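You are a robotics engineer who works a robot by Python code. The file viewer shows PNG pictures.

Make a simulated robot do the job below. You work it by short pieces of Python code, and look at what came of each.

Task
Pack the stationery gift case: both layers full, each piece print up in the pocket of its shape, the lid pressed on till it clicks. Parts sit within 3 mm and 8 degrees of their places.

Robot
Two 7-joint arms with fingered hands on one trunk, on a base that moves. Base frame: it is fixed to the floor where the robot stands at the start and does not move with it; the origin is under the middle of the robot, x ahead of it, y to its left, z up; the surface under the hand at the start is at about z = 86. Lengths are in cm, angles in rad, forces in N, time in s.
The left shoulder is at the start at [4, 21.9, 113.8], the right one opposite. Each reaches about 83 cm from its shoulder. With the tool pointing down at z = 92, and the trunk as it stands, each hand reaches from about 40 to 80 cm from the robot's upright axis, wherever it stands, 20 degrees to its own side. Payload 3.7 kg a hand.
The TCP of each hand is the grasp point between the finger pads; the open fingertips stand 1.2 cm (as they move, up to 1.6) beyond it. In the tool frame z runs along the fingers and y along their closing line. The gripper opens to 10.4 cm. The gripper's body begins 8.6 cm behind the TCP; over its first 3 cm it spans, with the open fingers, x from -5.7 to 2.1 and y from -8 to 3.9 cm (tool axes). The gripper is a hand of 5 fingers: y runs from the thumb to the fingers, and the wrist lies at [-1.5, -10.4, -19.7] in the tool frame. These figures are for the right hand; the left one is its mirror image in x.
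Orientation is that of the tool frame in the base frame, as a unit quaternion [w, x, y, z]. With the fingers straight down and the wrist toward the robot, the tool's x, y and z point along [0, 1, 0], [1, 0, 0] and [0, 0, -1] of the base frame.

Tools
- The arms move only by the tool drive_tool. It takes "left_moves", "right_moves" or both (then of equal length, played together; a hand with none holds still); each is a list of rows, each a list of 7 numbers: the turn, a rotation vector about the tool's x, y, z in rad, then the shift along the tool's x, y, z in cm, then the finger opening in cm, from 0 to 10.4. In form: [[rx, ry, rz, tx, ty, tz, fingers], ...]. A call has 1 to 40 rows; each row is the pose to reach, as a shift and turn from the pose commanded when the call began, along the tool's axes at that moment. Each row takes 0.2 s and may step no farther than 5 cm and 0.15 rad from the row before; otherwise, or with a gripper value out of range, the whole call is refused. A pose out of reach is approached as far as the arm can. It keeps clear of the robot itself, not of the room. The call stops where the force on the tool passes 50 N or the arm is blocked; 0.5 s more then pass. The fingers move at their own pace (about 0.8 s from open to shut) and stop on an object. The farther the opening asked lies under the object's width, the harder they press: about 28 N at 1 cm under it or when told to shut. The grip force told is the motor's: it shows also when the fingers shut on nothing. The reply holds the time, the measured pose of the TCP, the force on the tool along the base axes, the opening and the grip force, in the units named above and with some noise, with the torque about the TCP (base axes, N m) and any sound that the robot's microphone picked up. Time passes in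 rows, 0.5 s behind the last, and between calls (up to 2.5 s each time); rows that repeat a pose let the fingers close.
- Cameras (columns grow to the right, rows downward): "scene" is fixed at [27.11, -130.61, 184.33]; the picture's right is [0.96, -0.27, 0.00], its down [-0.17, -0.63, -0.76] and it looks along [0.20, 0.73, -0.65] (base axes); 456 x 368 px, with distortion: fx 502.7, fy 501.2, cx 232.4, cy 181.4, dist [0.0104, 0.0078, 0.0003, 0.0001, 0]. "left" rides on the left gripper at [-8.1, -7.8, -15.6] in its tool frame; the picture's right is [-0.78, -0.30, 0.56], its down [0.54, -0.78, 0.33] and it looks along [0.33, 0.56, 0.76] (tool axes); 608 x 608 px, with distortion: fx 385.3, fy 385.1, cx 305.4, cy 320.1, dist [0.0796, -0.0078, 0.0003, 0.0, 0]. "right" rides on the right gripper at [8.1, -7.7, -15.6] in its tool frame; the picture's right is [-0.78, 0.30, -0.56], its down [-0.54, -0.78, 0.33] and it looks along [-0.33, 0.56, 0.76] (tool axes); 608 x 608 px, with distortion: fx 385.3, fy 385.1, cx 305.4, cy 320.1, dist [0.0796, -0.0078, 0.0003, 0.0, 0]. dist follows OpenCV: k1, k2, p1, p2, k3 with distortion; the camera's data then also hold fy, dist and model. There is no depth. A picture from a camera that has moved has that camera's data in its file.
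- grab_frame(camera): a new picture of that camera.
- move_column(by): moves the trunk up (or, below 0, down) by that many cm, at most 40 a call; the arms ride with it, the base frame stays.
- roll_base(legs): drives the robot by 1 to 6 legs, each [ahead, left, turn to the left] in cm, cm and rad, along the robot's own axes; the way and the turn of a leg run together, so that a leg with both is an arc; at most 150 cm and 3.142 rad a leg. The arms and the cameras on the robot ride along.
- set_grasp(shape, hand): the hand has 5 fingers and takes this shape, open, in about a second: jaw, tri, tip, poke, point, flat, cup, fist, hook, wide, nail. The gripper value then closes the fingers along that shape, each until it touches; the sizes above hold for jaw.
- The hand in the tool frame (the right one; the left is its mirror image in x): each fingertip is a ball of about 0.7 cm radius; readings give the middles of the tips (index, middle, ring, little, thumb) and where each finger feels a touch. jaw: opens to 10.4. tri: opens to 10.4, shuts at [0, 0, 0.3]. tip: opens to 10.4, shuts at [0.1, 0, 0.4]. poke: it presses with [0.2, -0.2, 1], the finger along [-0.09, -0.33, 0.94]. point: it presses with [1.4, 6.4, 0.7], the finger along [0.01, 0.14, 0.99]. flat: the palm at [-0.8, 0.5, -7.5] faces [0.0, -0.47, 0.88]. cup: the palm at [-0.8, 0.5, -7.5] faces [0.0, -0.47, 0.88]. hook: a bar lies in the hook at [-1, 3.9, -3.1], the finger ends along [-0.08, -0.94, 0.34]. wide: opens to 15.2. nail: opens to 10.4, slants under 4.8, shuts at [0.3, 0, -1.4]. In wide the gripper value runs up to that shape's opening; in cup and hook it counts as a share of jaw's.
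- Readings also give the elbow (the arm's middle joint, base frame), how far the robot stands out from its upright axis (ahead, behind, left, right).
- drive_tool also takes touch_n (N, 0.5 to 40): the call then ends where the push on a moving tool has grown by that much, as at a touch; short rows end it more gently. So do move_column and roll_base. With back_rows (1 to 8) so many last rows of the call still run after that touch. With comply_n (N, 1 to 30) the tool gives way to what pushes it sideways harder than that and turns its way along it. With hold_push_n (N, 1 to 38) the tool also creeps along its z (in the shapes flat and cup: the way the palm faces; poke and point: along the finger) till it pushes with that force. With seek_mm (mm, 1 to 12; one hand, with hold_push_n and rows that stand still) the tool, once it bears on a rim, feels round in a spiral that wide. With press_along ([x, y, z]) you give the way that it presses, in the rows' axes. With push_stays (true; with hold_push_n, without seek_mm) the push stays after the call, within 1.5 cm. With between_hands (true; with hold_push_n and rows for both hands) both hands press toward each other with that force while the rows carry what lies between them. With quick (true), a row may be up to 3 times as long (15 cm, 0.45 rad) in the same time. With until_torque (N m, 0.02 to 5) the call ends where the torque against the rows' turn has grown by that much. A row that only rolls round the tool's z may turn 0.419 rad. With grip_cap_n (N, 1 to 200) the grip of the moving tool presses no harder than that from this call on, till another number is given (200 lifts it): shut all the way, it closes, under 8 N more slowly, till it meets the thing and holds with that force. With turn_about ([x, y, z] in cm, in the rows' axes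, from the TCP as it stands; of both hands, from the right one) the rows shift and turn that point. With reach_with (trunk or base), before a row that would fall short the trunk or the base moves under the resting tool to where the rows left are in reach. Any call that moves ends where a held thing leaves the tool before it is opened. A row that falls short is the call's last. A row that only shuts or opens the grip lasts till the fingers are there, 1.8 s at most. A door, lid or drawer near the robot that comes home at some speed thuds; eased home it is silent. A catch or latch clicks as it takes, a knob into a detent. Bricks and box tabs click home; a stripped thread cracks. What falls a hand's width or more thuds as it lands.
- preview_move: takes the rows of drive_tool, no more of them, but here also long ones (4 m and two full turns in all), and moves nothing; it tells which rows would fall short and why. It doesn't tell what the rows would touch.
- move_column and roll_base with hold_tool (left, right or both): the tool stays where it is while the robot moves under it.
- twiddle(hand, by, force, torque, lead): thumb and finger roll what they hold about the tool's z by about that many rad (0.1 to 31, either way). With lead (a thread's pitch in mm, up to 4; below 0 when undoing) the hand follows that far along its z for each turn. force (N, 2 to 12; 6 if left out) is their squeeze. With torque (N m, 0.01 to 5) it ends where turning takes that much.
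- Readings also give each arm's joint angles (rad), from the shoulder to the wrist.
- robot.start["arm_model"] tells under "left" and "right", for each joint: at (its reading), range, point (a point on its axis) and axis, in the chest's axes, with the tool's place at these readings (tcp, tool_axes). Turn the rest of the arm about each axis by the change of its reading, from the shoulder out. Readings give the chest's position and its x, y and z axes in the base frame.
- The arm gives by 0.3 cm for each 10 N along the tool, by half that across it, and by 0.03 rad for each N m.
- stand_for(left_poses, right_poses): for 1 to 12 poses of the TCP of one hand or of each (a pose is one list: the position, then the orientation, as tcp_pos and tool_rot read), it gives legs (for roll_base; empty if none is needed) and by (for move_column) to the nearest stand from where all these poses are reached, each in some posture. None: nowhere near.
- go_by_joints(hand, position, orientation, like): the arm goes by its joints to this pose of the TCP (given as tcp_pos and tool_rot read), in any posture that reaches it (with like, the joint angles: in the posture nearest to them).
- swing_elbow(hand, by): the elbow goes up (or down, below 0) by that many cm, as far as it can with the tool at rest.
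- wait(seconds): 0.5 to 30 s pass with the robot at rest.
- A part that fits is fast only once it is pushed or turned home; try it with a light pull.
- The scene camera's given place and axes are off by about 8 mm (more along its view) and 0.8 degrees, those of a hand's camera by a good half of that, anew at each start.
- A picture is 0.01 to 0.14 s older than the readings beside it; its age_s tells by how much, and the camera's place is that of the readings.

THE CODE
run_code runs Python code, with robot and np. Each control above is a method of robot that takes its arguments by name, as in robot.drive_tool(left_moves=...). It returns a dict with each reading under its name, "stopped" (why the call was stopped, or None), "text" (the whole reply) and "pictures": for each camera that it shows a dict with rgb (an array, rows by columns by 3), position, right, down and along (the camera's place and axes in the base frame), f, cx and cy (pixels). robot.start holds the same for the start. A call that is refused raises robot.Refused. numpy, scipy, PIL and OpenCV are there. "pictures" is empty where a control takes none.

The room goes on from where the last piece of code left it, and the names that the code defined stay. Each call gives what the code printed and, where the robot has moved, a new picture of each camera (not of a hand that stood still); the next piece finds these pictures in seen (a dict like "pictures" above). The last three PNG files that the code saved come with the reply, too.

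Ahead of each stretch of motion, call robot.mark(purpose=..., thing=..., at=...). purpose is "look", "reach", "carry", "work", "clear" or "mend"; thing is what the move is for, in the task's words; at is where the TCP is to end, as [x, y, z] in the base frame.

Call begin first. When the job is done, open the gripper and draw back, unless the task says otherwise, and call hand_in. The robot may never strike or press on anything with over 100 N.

Request:
begin()

```text
The code runs in /workdir/runs/start0.
clock: 0.0
left_tcp_pos: [42.38, -4.6, 113.94]
left_tool_rot: [-0.001, 0.706, 0.708, -0.001]
left_ft_force: [-0.4, 0.0, 0.3]
left_torque: [0.02, -0.01, -0.02]
left_grip_width: 10.35
left_grasp_force: 0.0
left_shape: jaw
left_fingertips: [[-0.62, 5.79, 0.32], [1.06, 5.84, 0.37], [2.8, 5.95, -0.06], [4.32, 5.65, -1.89], [0.04, -5.95, 0.19]]
left_joint angles: [1.981, 0.18, -1.339, 1.747, 1.37, -1.792, 1.52]
left_elbow: [32.69, 25.42, 126.86]
right_tcp_pos: [28.27, -43.48, 105.96]
right_tool_rot: [-0.001, 0.707, 0.707, 0.001]
right_ft_force: [-0.3, -0.1, 0.5]
right_torque: [-0.02, -0.03, -0.03]
right_grip_width: 10.35
right_grasp_force: 0.0
right_shape: jaw
right_fingertips: [[0.64, 5.77, 0.29], [-1.08, 5.97, 0.45], [-2.8, 5.89, 0.01], [-4.3, 5.71, -1.89], [-0.02, -5.97, 0.24]]
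right_joint angles: [-0.262, 1.136, 1.164, 2.274, 1.497, -1.897, 0.311]
right_elbow: [1.69, -51.54, 102.11]
trunk travel left (down, up): [-37.5, 9.6]
robot x, y, heading: [-0.43, -0.1, 0.0]
stands out: [50.0, 36.0, 31.1, 58.2]
chest position: [0.16, -0.25, 113.76]
chest axes: [[1.0, 0.0, -0.0008], [0.0, 1.0, 0.0021], [0.0008, -0.0021, 1.0]]
at 0 s; pictures: scene, right, left
```

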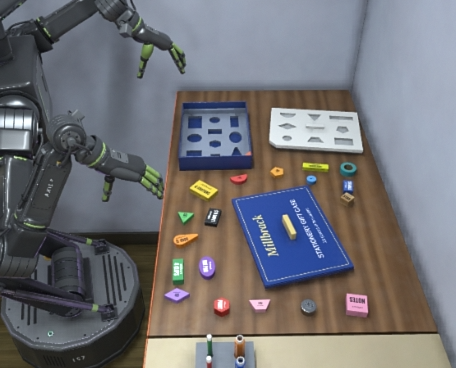

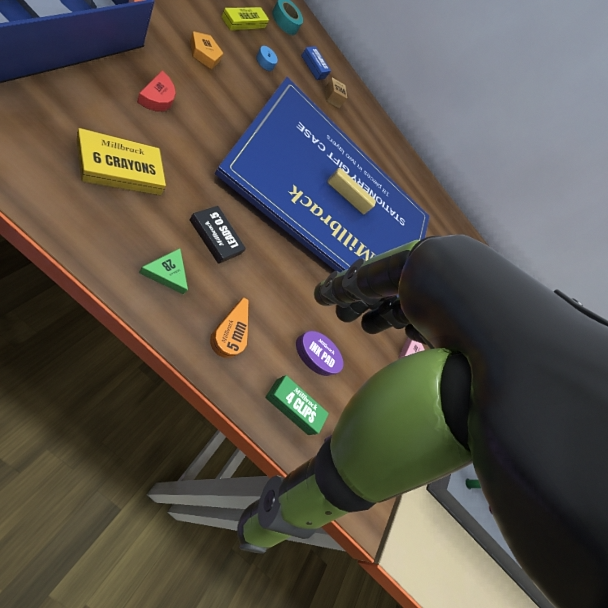

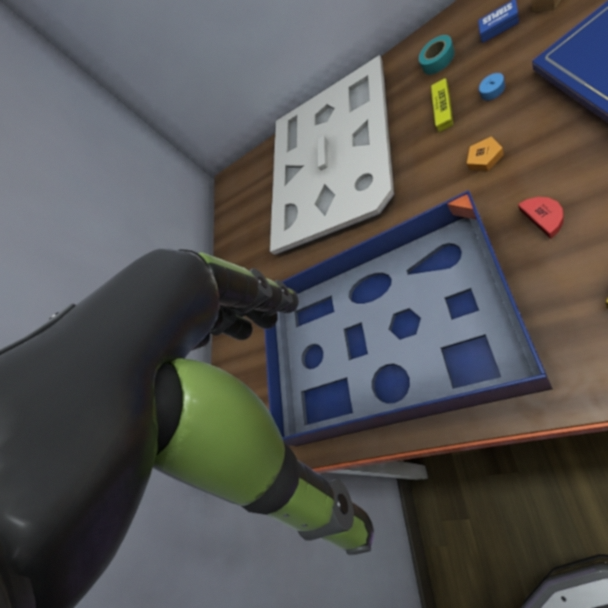

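```python
import cv2, json
from PIL import Image
S=robot.start
print(S.keys())
for k,v in S['pictures'].items():
    print(k,{a:(b if a!='rgb' else b.shape) for a,b in v.items()})
print(json.dumps(S['arm_model'],default=str))
def save(img,name,box=None,scale=3):
    if box is not None:
        img=img[box[1]:box[3],box[0]:box[2]]
    img=cv2.resize(img,None,fx=scale,fy=scale,interpolation=cv2.INTER_CUBIC)
    Image.fromarray(img).save(name)
save(S['pictures']['scene']['rgb'],'scene0.png',(140,80,456,368),4)
save(S['pictures']['right']['rgb'],'right0.png',(0,0,460,460),3)
save(S['pictures']['left']['rgb'],'left0.png',(230,0,608,480),3)
print([m for m in dir(robot) if not m.startswith('_')])
```

```text
dict_keys(['stopped', 'text', 'clock', 'left_tcp_pos', 'left_tool_rot', 'left_ft_force', 'left_torque', 'left_grip_width', 'left_grasp_force', 'left_shape', 'left_fingertips', 'left_joint angles', 'left_elbow', 'right_tcp_pos', 'right_tool_rot', 'right_ft_force', 'right_torque', 'right_grip_width', 'right_grasp_force', 'right_shape', 'right_fingertips', 'right_joint angles', 'right_elbow', 'trunk travel left (down, up)', 'robot x, y, heading', 'stands out', 'chest position', 'chest axes', 'pictures', 'arm_model'])
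scene {'position': array([  27.11, -130.61,  184.33]), 'right': array([ 0.9637, -0.2668,  0.    ]), 'down': array([-0.1746, -0.6305, -0.7563]), 'along': array([ 0.2018,  0.7289, -0.6542]), 'f': 502.7, 'cx': 232.4, 'cy': 181.4, 'fy': 501.2, 'dist': array([0.0104, 0.0078, 0.0003, 0.0001, 0.    ]), 'model': 'radial', 'age_s': 0.105, 'rgb': (368, 456, 3)}
right {'position': array([ 20.55, -35.47, 121.49]), 'right': array([ 0.2974, -0.7757,  0.5568]), 'down': array([-0.7769, -0.5355, -0.3311]), 'along': array([ 0.555 , -0.3342, -0.7618]), 'f': 385.3, 'cx': 305.4, 'cy': 320.1, 'fy': 385.1, 'dist': array([ 0.0796, -0.0078,  0.0003,  0.    ,  0.    ]), 'model': 'radial', 'age_s': 0.1, 'rgb': (608, 608, 3)}
left {'position': array([ 34.76, -12.83, 129.41]), 'right': array([-0.2958, -0.7763, -0.5565]), 'down': array([-0.7773,  0.5342, -0.3321]), 'along': array([ 0.5552,  0.3344, -0.7615]), 'f': 385.3, 'cx': 305.4, 'cy': 320.1, 'fy': 385.1, 'dist': array([ 0.0796, -0.0078,  0.0003,  0.    ,  0.    ]), 'model': 'radial', 'age_s': 0.091, 'rgb': (608, 608, 3)}
{"left": {"at": [1.98095, 0.17994, -1.33814, 1.74707, 1.37096, -1.79315, 1.51983], "range": [[-1.15192, 2.96706], [-0.40143, 2.56563], [-2.56563, 2.56563], [0.03491, 2.51327], [-2.86234, 2.86234], [-2.00713, 2.00713], [-3.00197, 3.00197]], "point": [[3.91, 15.3, 0.03], [3.91, 22.15, 0.02], [12.49, 23.86, 3.75], [32.65, 25.94, 13.04], [33.59, 16.84, 15.88], [31.77, -2.54, 20.05], [35.08, -2.55, 15.66]], "axis": [[0.0, -1.0, 0.0021], [-0.3996, 0.0019, 0.9167], [-0.9019, -0.1798, -0.3927], [0.4266, -0.2287, -0.8751], [0.0917, 0.9735, -0.2097], [-0.7971, -0.0544, -0.6014], [-0.6023, 0.0021, 0.7982]], "slides": [false, false, false, false, false, false, false], "tcp": [42.22, -4.1, 0.34], "tool_axes": [[-0.0016, 1.0, -0.0038], [1.0,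 0.0016, 0.0006], [0.0007, -0.0038, -1.0]]}, "right": {"at": [-0.2625, 1.13551, 1.16413, 2.27434, 1.49802, -1.89752, 0.31137], "range": [[-1.15192, 2.96706], [-0.40143, 2.56563], [-2.56563, 2.56563], [0.03491, 2.51327], [-2.86234, 2.86234], [-2.00713, 2.00713], [-3.00197, 3.00197]], "point": [[3.91, -14.82, 0.09], [3.91, -21.67, 0.11], [2.87, -30.31, -3.75], [1.64, -51.23, -11.35], [7.18, -50.37, -3.58], [17.66, -44.54, 12.32], [20.97, -44.56, 7.93]], "axis": [[0.0, -1.0, 0.0021], [-0.966, 0.0005, 0.2586], [-0.1091, -0.9076, -0.4055], [-0.7944, -0.1656, 0.5844], [0.5262, 0.2929, 0.7983], [0.2448, -0.9512, 0.1876], [0.6025, -0.0024, -0.7981]], "slides": [false, false, false, false, false, false, false], "tcp": [28.12, -43.1, -7.4], "tool_axes": [[-0.0003, 1.0, -0.0032], [1.0, 0.0003, 0.0008], [0.0008, -0.0032, -1.0]]}}
['Refused', 'start']
at 0 s; pictures: scene0.png, right0.png, left0.png
```

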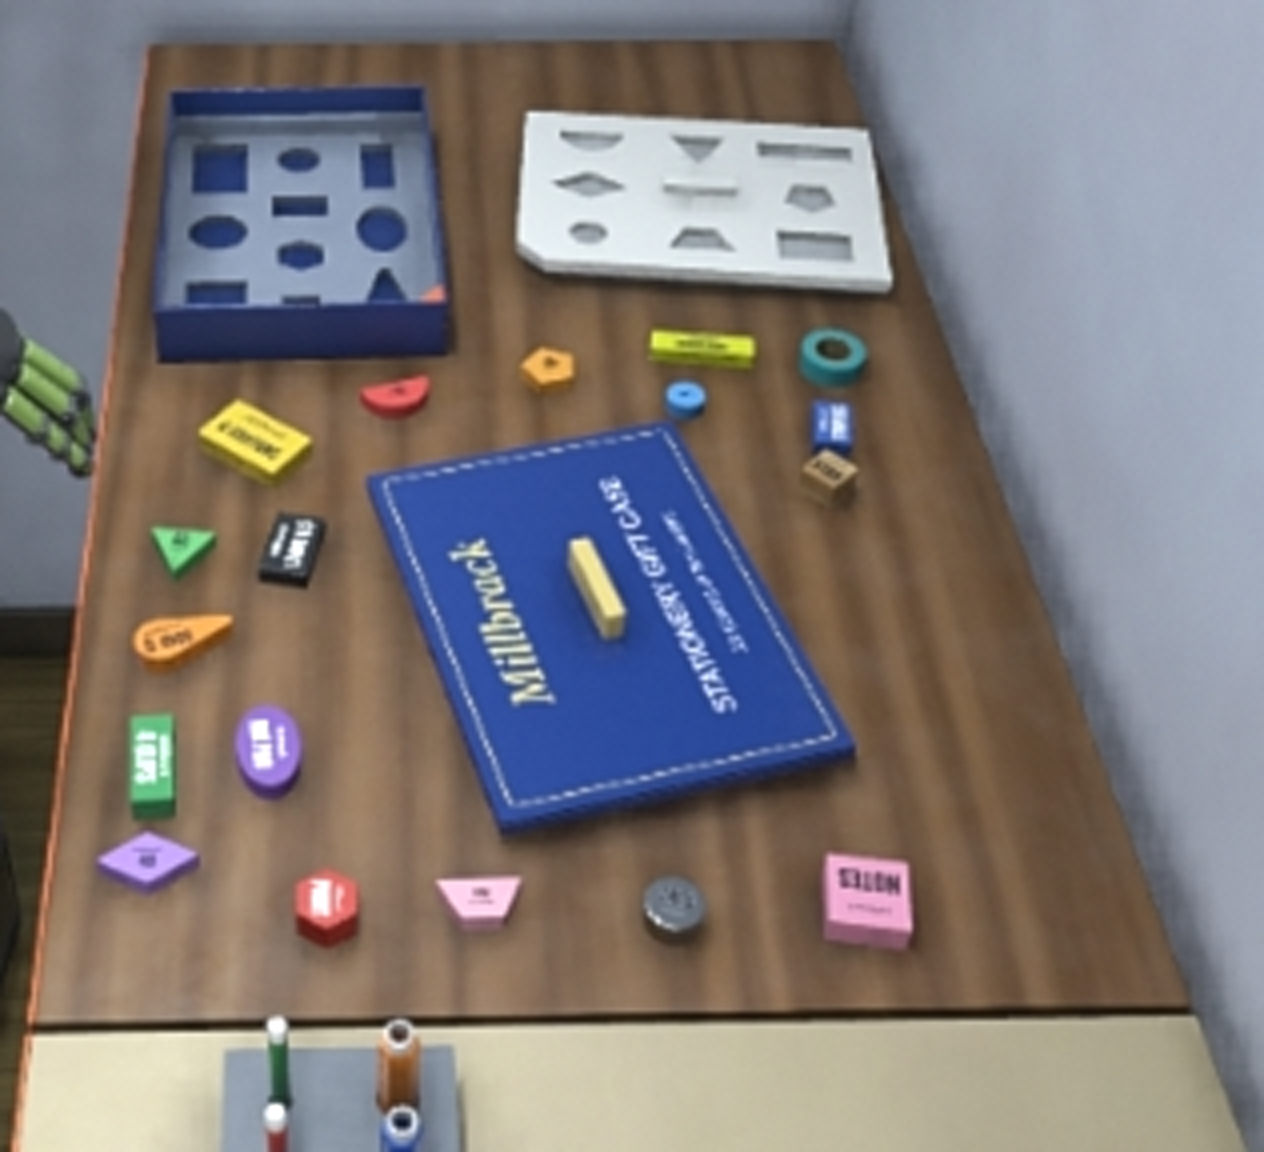

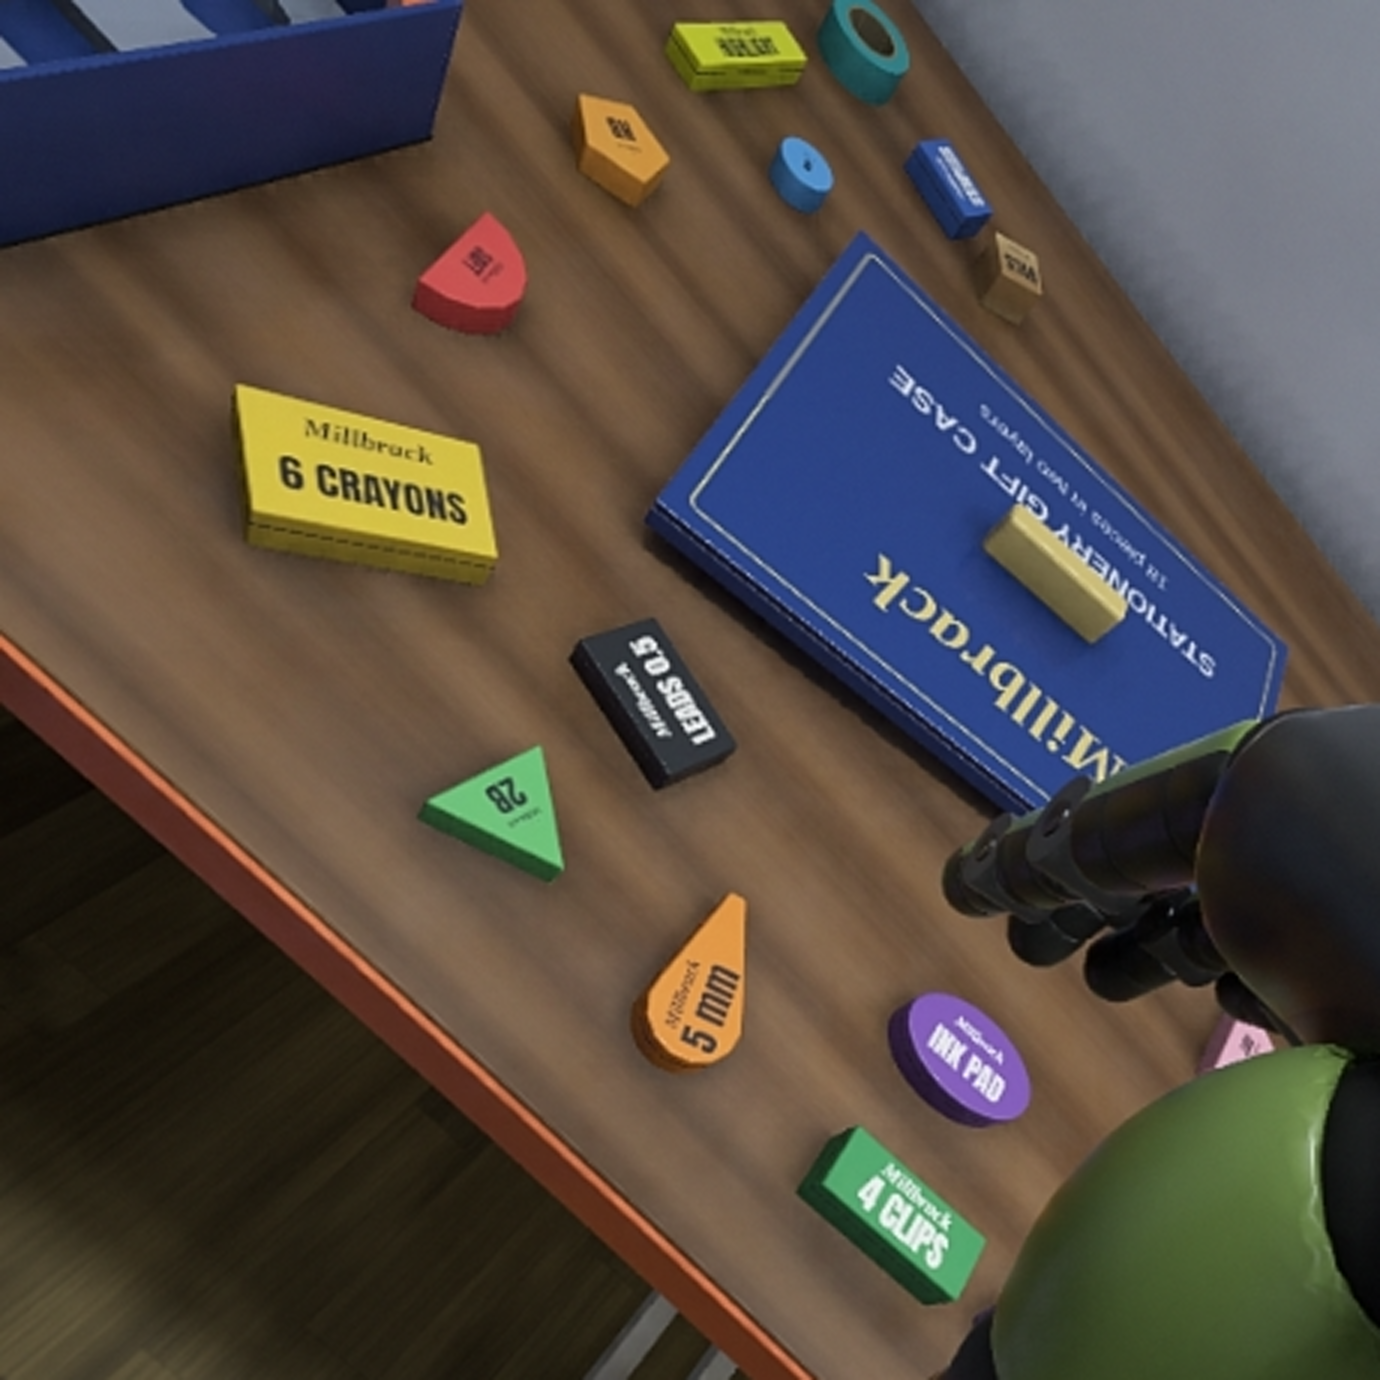

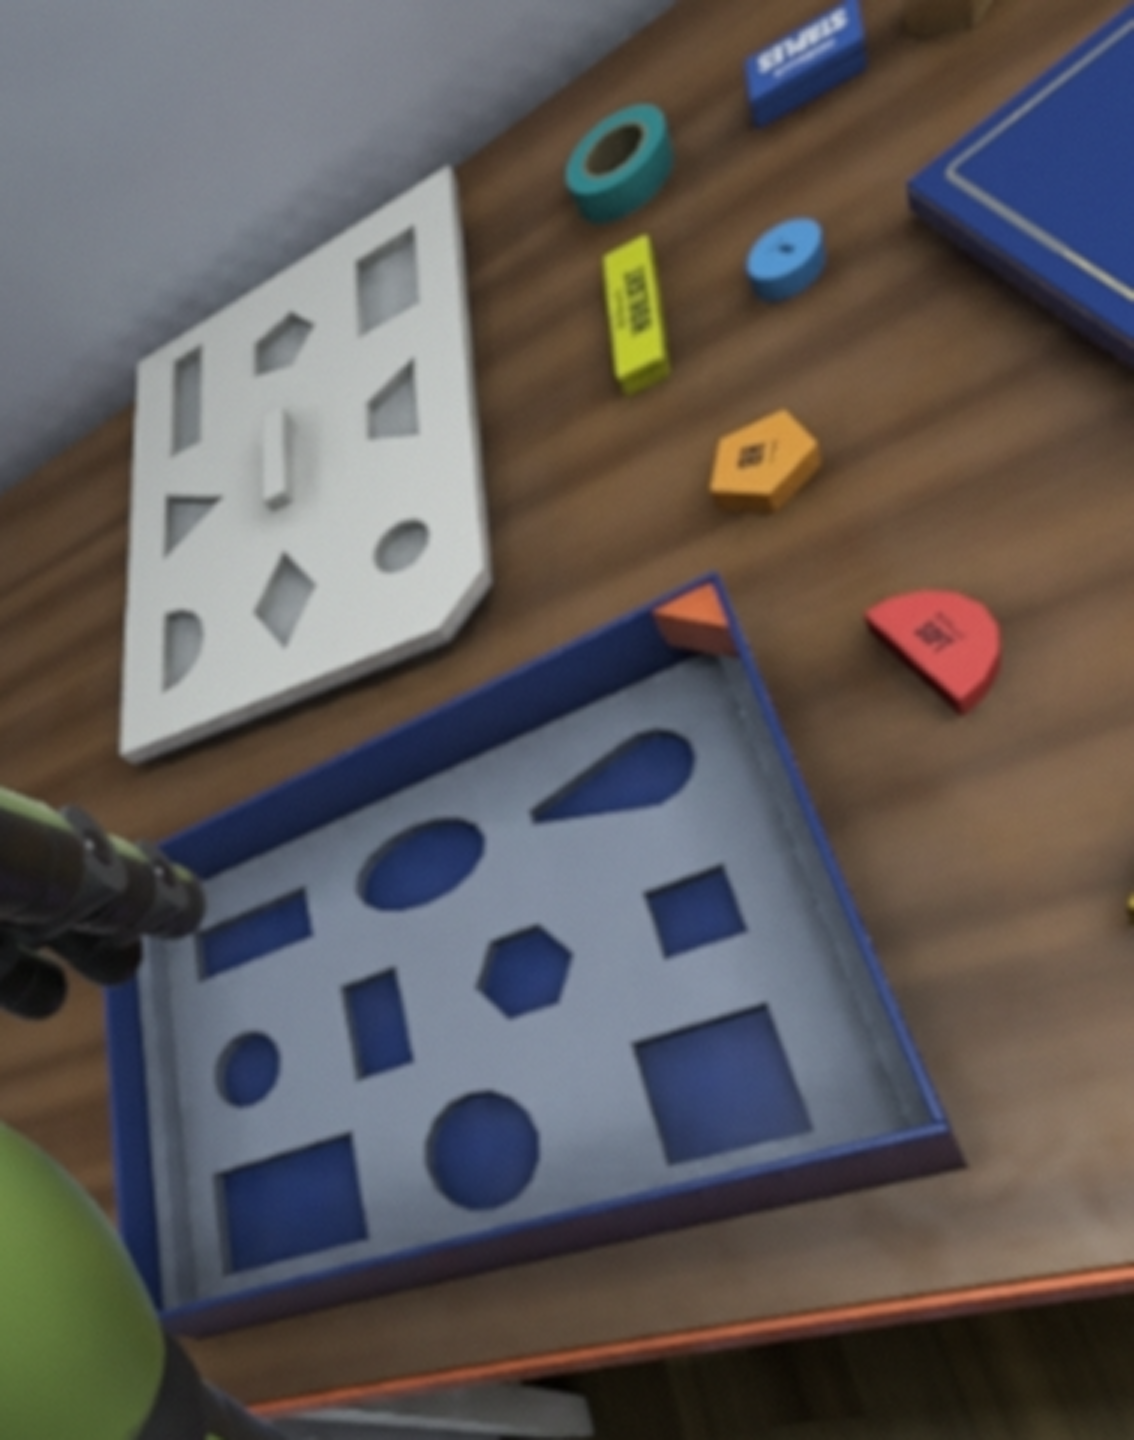

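```python
from scipy.spatial.transform import Rotation as Rot
import pickle, time
np.set_printoptions(precision=3,suppress=True,linewidth=160)
def q2R(q): return Rot.from_quat([q[1],q[2],q[3],q[0]]).as_matrix()
def R2q(R):
    q=Rot.from_matrix(R).as_quat(); return [float(q[3]),float(q[0]),float(q[1]),float(q[2])]
r=robot.grab_frame(camera='left')
print(r.keys()); print(r['text'])
```

```text
dict_keys(['stopped', 'text', 'taken', 'pictures'])
taken
at 0 s; pictures: none, as the robot has not moved
```

```python
print(r['taken'], r['pictures'].keys())
def grab(cam,n=6):
    ims=[]
    for i in range(n):
        p=robot.grab_frame(camera=cam)['pictures'][cam]
        ims.append(p['rgb'].astype(np.float32))
    p=dict(p); p['img']=np.mean(ims,0); p['rgb']=np.clip(p['img']+0.5,0,255).astype(np.uint8); p['cam']=cam
    p['sd']=float(np.std(ims,0).mean())
    return p
t=time.time()
V={}
for c in ['scene','left','right']:
    V[c+'0']=grab(c,8); print(c,V[c+'0']['sd'],V[c+'0']['position'],V[c+'0']['along'],time.time()-t)
def camRt(p):
    R=np.stack([p['right'],p['down'],p['along']],1).astype(float)
    u,s,vt=np.linalg.svd(R); R=u@vt
    return R,np.array(p['position'],float)
def project(p,X,Rt=None):
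    R,t=Rt if Rt is not None else p.get('Rt') or camRt(p)
    X=np.asarray(X,float); Y=(X-t)@R
    x=Y[...,0]/Y[...,2]; y=Y[...,1]/Y[...,2]
    k1,k2,p1,p2,k3=p['dist']; r2=x*x+y*y
    f=1+k1*r2+k2*r2*r2
    xd=x*f+2*p1*x*y+p2*(r2+2*x*x); yd=y*f+p1*(r2+2*y*y)+2*p2*x*y
    return np.stack([p['f']*xd+p['cx'],p['fy']*yd+p['cy']],-1)
def ray(p,uv,Rt=None):
    R,t=Rt if Rt is not None else p.get('Rt') or camRt(p)
    uv=np.asarray(uv,float).reshape(-1,1,2)
    K=np.array([[p['f'],0,p['cx']],[0,p['fy'],p['cy']],[0,0,1]])
    n=cv2.undistortPointsIter(uv,K,np.array(p['dist'],float),None,None,(3,30,1e-9)).reshape(-1,2)
    d=np.c_[n,np.ones(len(n))]@R.T
    return t,d
def onz(p,uv,z,Rt=None):
    t,d=ray(p,uv,Rt)
    return t+d*((z-t[2])/d[:,2])[:,None]
def rect(p,z,x0,x1,y0,y1,res=20,grid=5,Rt=None):
    # picture: up = +x, left = +y
    xs=x1-(np.arange(int((x1-x0)*res))+0.5)/res; ys=y1-(np.arange(int((y1-y0)*res))+0.5)/res
    XX,YY=np.meshgrid(xs,ys,indexing='ij')
    P=np.stack([XX,YY,np.full_like(XX,z)],-1)
    uv=project(p,P,Rt).astype(np.float32)
    R,t=Rt if Rt is not None else p.get('Rt') or camRt(p)
    Y=(P-t)@R; bad=(Y[...,2]<=0)|(np.hypot(Y[...,0],Y[...,1])>1.5*Y[...,2]); uv[bad]=-10
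    im=cv2.remap(p['rgb'],uv[...,0],uv[...,1],cv2.INTER_CUBIC)
    if grid:
        for x in np.arange(np.ceil(x0/grid)*grid,x1,grid):
            r_=int((x1-x)*res); im[r_,::4]=255; cv2.putText(im,'%g'%x,(2,r_-2),0,0.45,(255,255,255),1)
        for y in np.arange(np.ceil(y0/grid)*grid,y1,grid):
            c=min(int((y1-y)*res),im.shape[1]-1); im[::4,c]=255; cv2.putText(im,'%g'%y,(c+2,12),0,0.45,(255,255,255),1)
    return im
for c in ['scene','left','right']:
    Image.fromarray(rect(V[c+'0'],87.5,25,95,-75,30,14)).save(c+'_r.png')
```

```text
dict_keys(['left'])
scene 0.7295207381248474 [  27.11 -130.61  184.33] [ 0.202  0.729 -0.654] 3.517745018005371
left 4.487558364868164 [ 34.76 -12.83 129.41] [ 0.555  0.334 -0.761] 8.205549001693726
right 3.691436290740967 [ 20.55 -35.47 121.49] [ 0.555 -0.334 -0.762] 14.05364465713501
Traceback (most recent call last):
  File "code3", line 53, in <module>
    Image.fromarray(rect(V[c+'0'],87.5,25,95,-75,30,14)).save(c+'_r.png')
                    ~~~~^^^^^^^^^^^^^^^^^^^^^^^^^^^^^^^
  File "code3", line 48, in rect
    r_=int((x1-x)*res); im[r_,::4]=255; cv2.putText(im,'%g'%x,(2,r_-2),0,0.45,(255,255,255),1)
                        ~~^^^^^^^^
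IndexError: index 980 is out of bounds for axis 0 with size 980
at 0 s; pictures: none, as the robot has not moved
```

```python
def rect(p,z,x0,x1,y0,y1,res=20,grid=5,Rt=None):
    xs=x1-(np.arange(int(round((x1-x0)*res)))+0.5)/res; ys=y1-(np.arange(int(round((y1-y0)*res)))+0.5)/res
    XX,YY=np.meshgrid(xs,ys,indexing='ij')
    P=np.stack([XX,YY,np.full_like(XX,z)],-1)
    uv=project(p,P,Rt).astype(np.float32)
    R,t=Rt if Rt is not None else p.get('Rt') or camRt(p)
    Y=(P-t)@R; bad=(Y[...,2]<=0)|(np.hypot(Y[...,0],Y[...,1])>1.5*Y[...,2]); uv[bad]=-10
    im=cv2.remap(p['rgb'],uv[...,0],uv[...,1],cv2.INTER_CUBIC)
    if grid:
        for x in np.arange(np.ceil(x0/grid)*grid,x1,grid):
            r_=min(int((x1-x)*res),im.shape[0]-1); im[r_,::4]=255; cv2.putText(im,'%g'%x,(2,r_-2),0,0.45,(255,255,255),1)
        for y in np.arange(np.ceil(y0/grid)*grid,y1,grid):
            c=min(int((y1-y)*res),im.shape[1]-1); im[::4,c]=255; cv2.putText(im,'%g'%y,(c+2,12),0,0.45,(255,255,255),1)
    return im
for c in ['scene','left','right']:
    Image.fromarray(rect(V[c+'0'],87.5,25,95,-75,30,14)).save(c+'_r.png')
```

```text
at 0 s; pictures: scene_r.png, left_r.png, right_r.png
```

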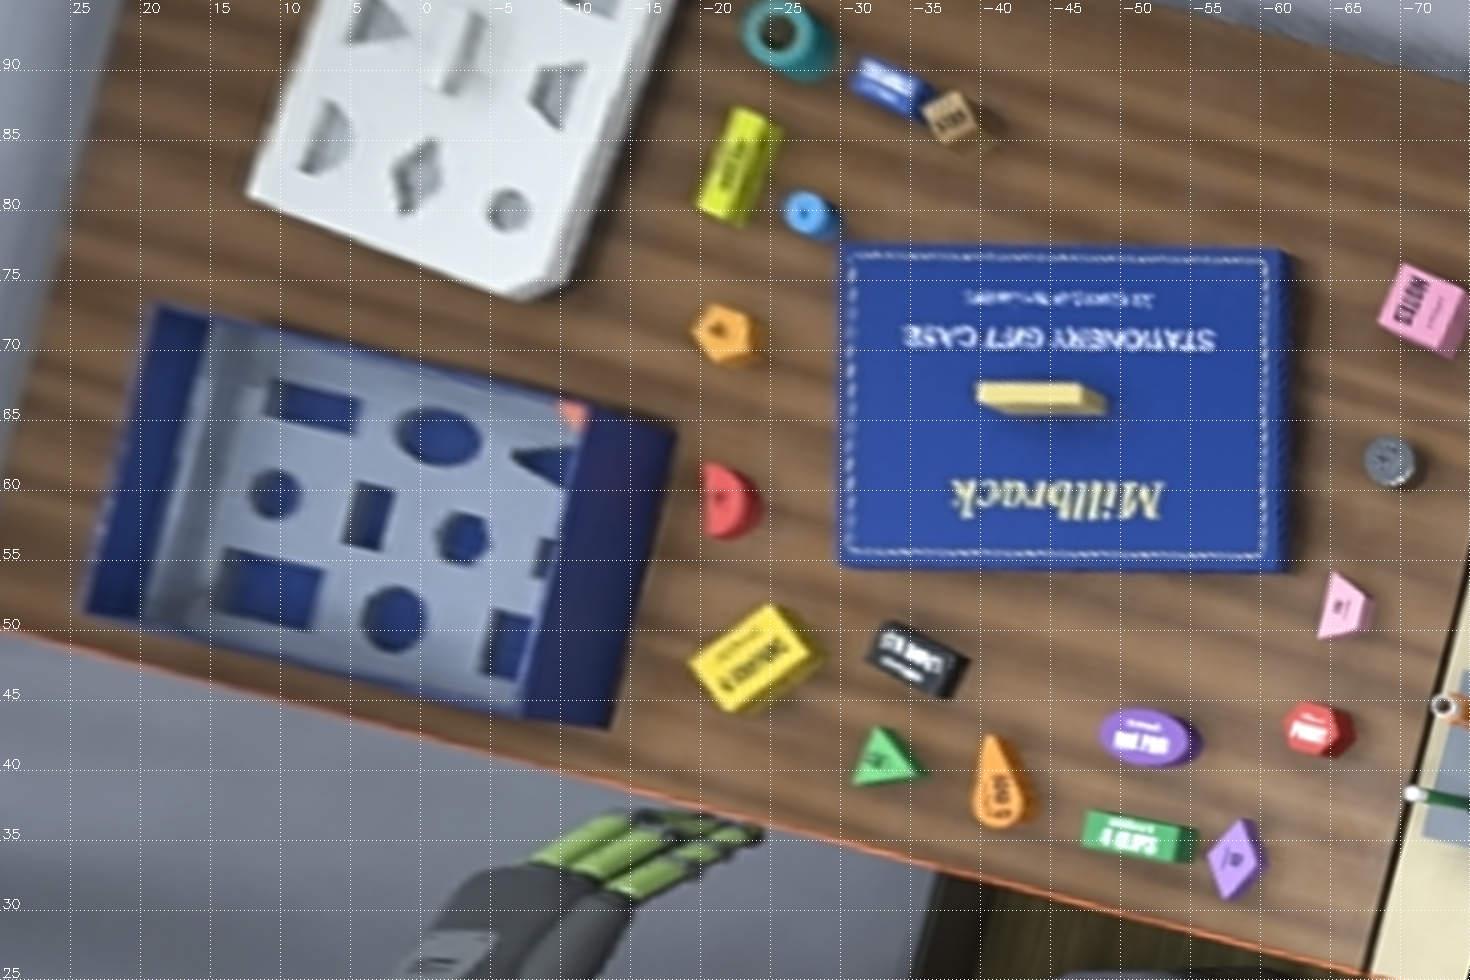

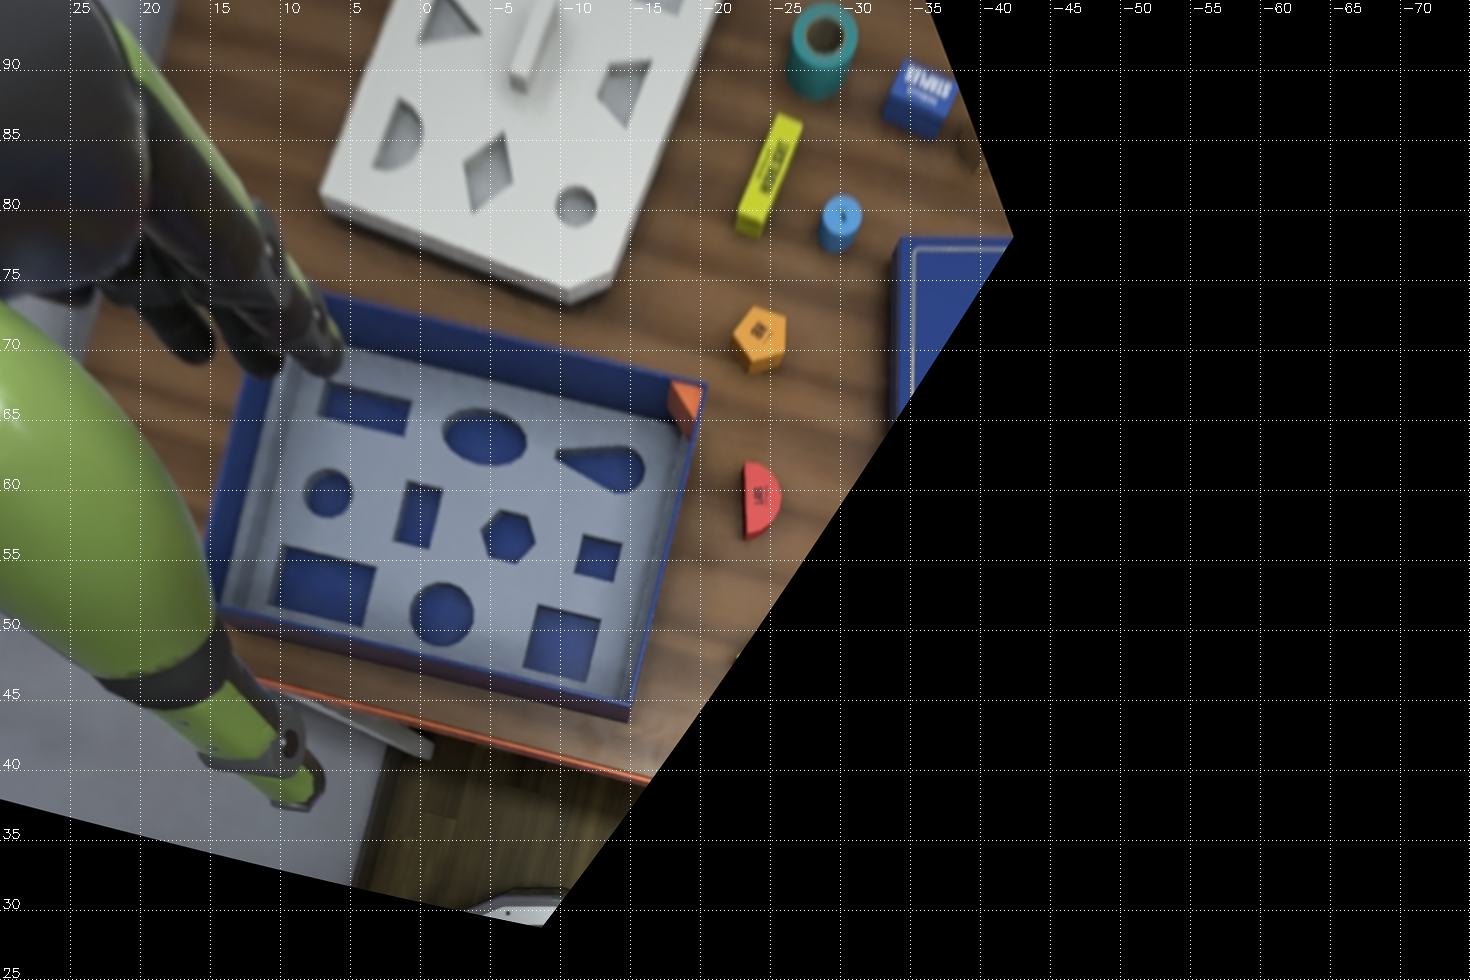

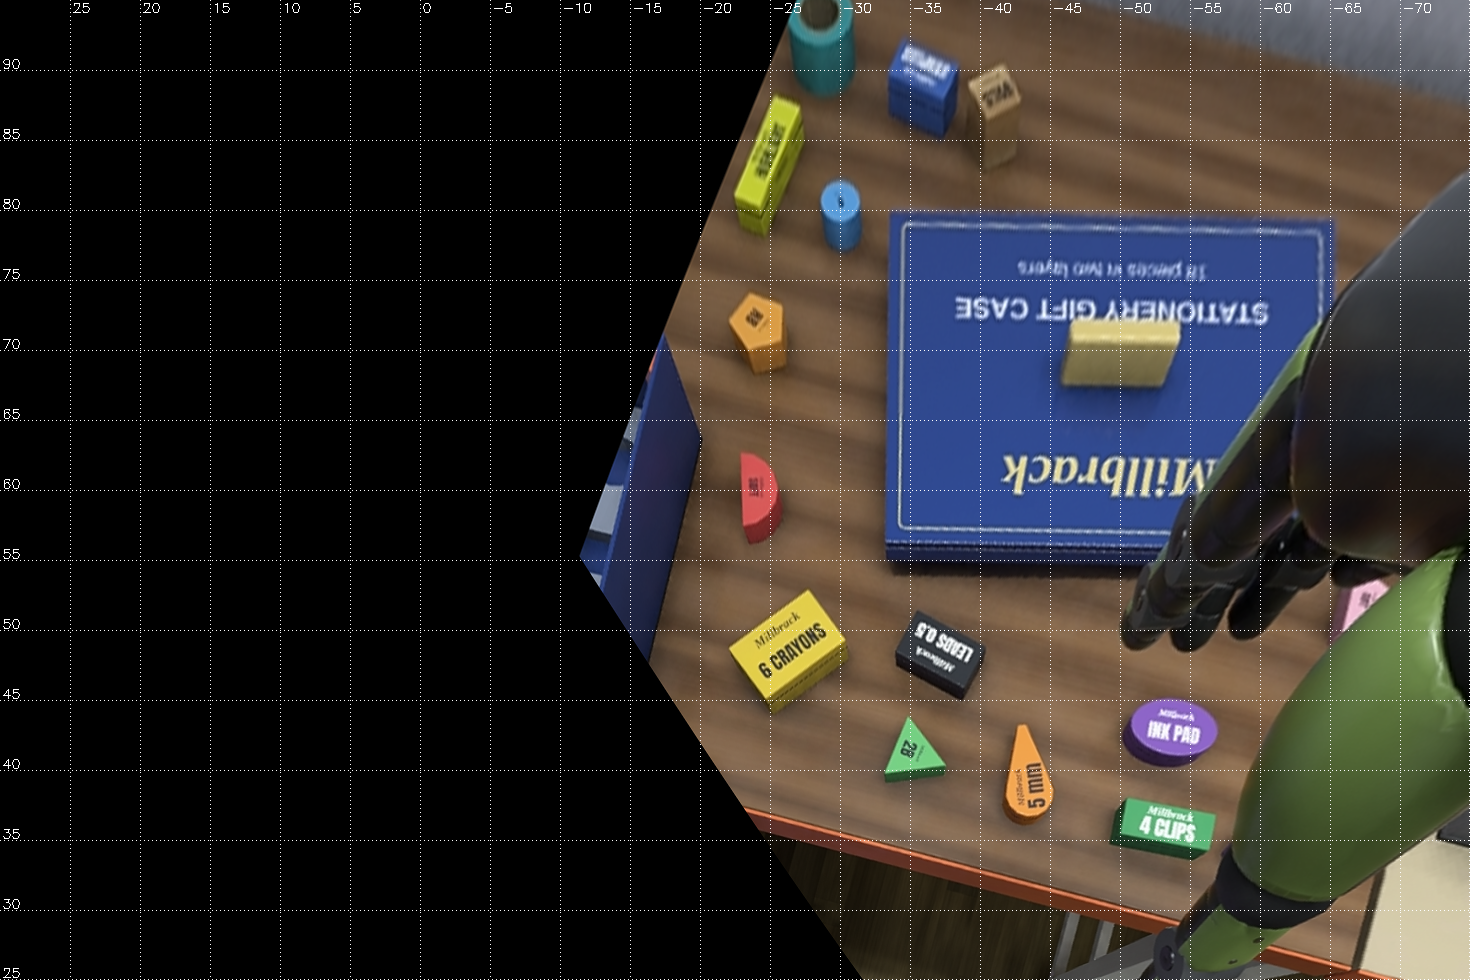

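```python
def zoom(p,box,scale,name,gamma=1.0,ticks=20,overlay=None):
    img=p['img'][box[1]:box[3],box[0]:box[2]]
    img=255*(np.clip(img,0,255)/255)**gamma
    im=np.clip(cv2.resize(img,None,fx=scale,fy=scale,interpolation=cv2.INTER_CUBIC),0,255).astype(np.uint8)
    if ticks:
        for u in range(-(-box[0]//ticks)*ticks,box[2],ticks):
            c=int((u-box[0]+0.5)*scale); im[:8,c]=255; im[::12,c]=255; cv2.putText(im,str(u),(c+2,20),0,0.4,(255,255,0),1)
        for v in range(-(-box[1]//ticks)*ticks,box[3],ticks):
            c=int((v-box[1]+0.5)*scale); im[c,:8]=255; im[c,::12]=255; cv2.putText(im,str(v),(10,c-2),0,0.4,(255,255,0),1)
    if overlay is not None:
        for uv,col in overlay:
            for a in (np.asarray(uv).reshape(-1,2)-box[:2]+0.5)*scale-0.5:
                if np.all(np.isfinite(a)) and abs(a).max()<1e4: cv2.circle(im,(int(round(a[0])),int(round(a[1]))),1,col,-1)
    if name: Image.fromarray(im).save(name)
    return im
zoom(V['left0'],(250,170,570,460),4.5,'a.png',0.7)
zoom(V['scene0'],(170,90,370,190),7,'b.png',0.8)
zoom(V['right0'],(200,60,440,290),6,'c.png',0.7);
```

```text
at 0 s; pictures: a.png, b.png, c.png
```

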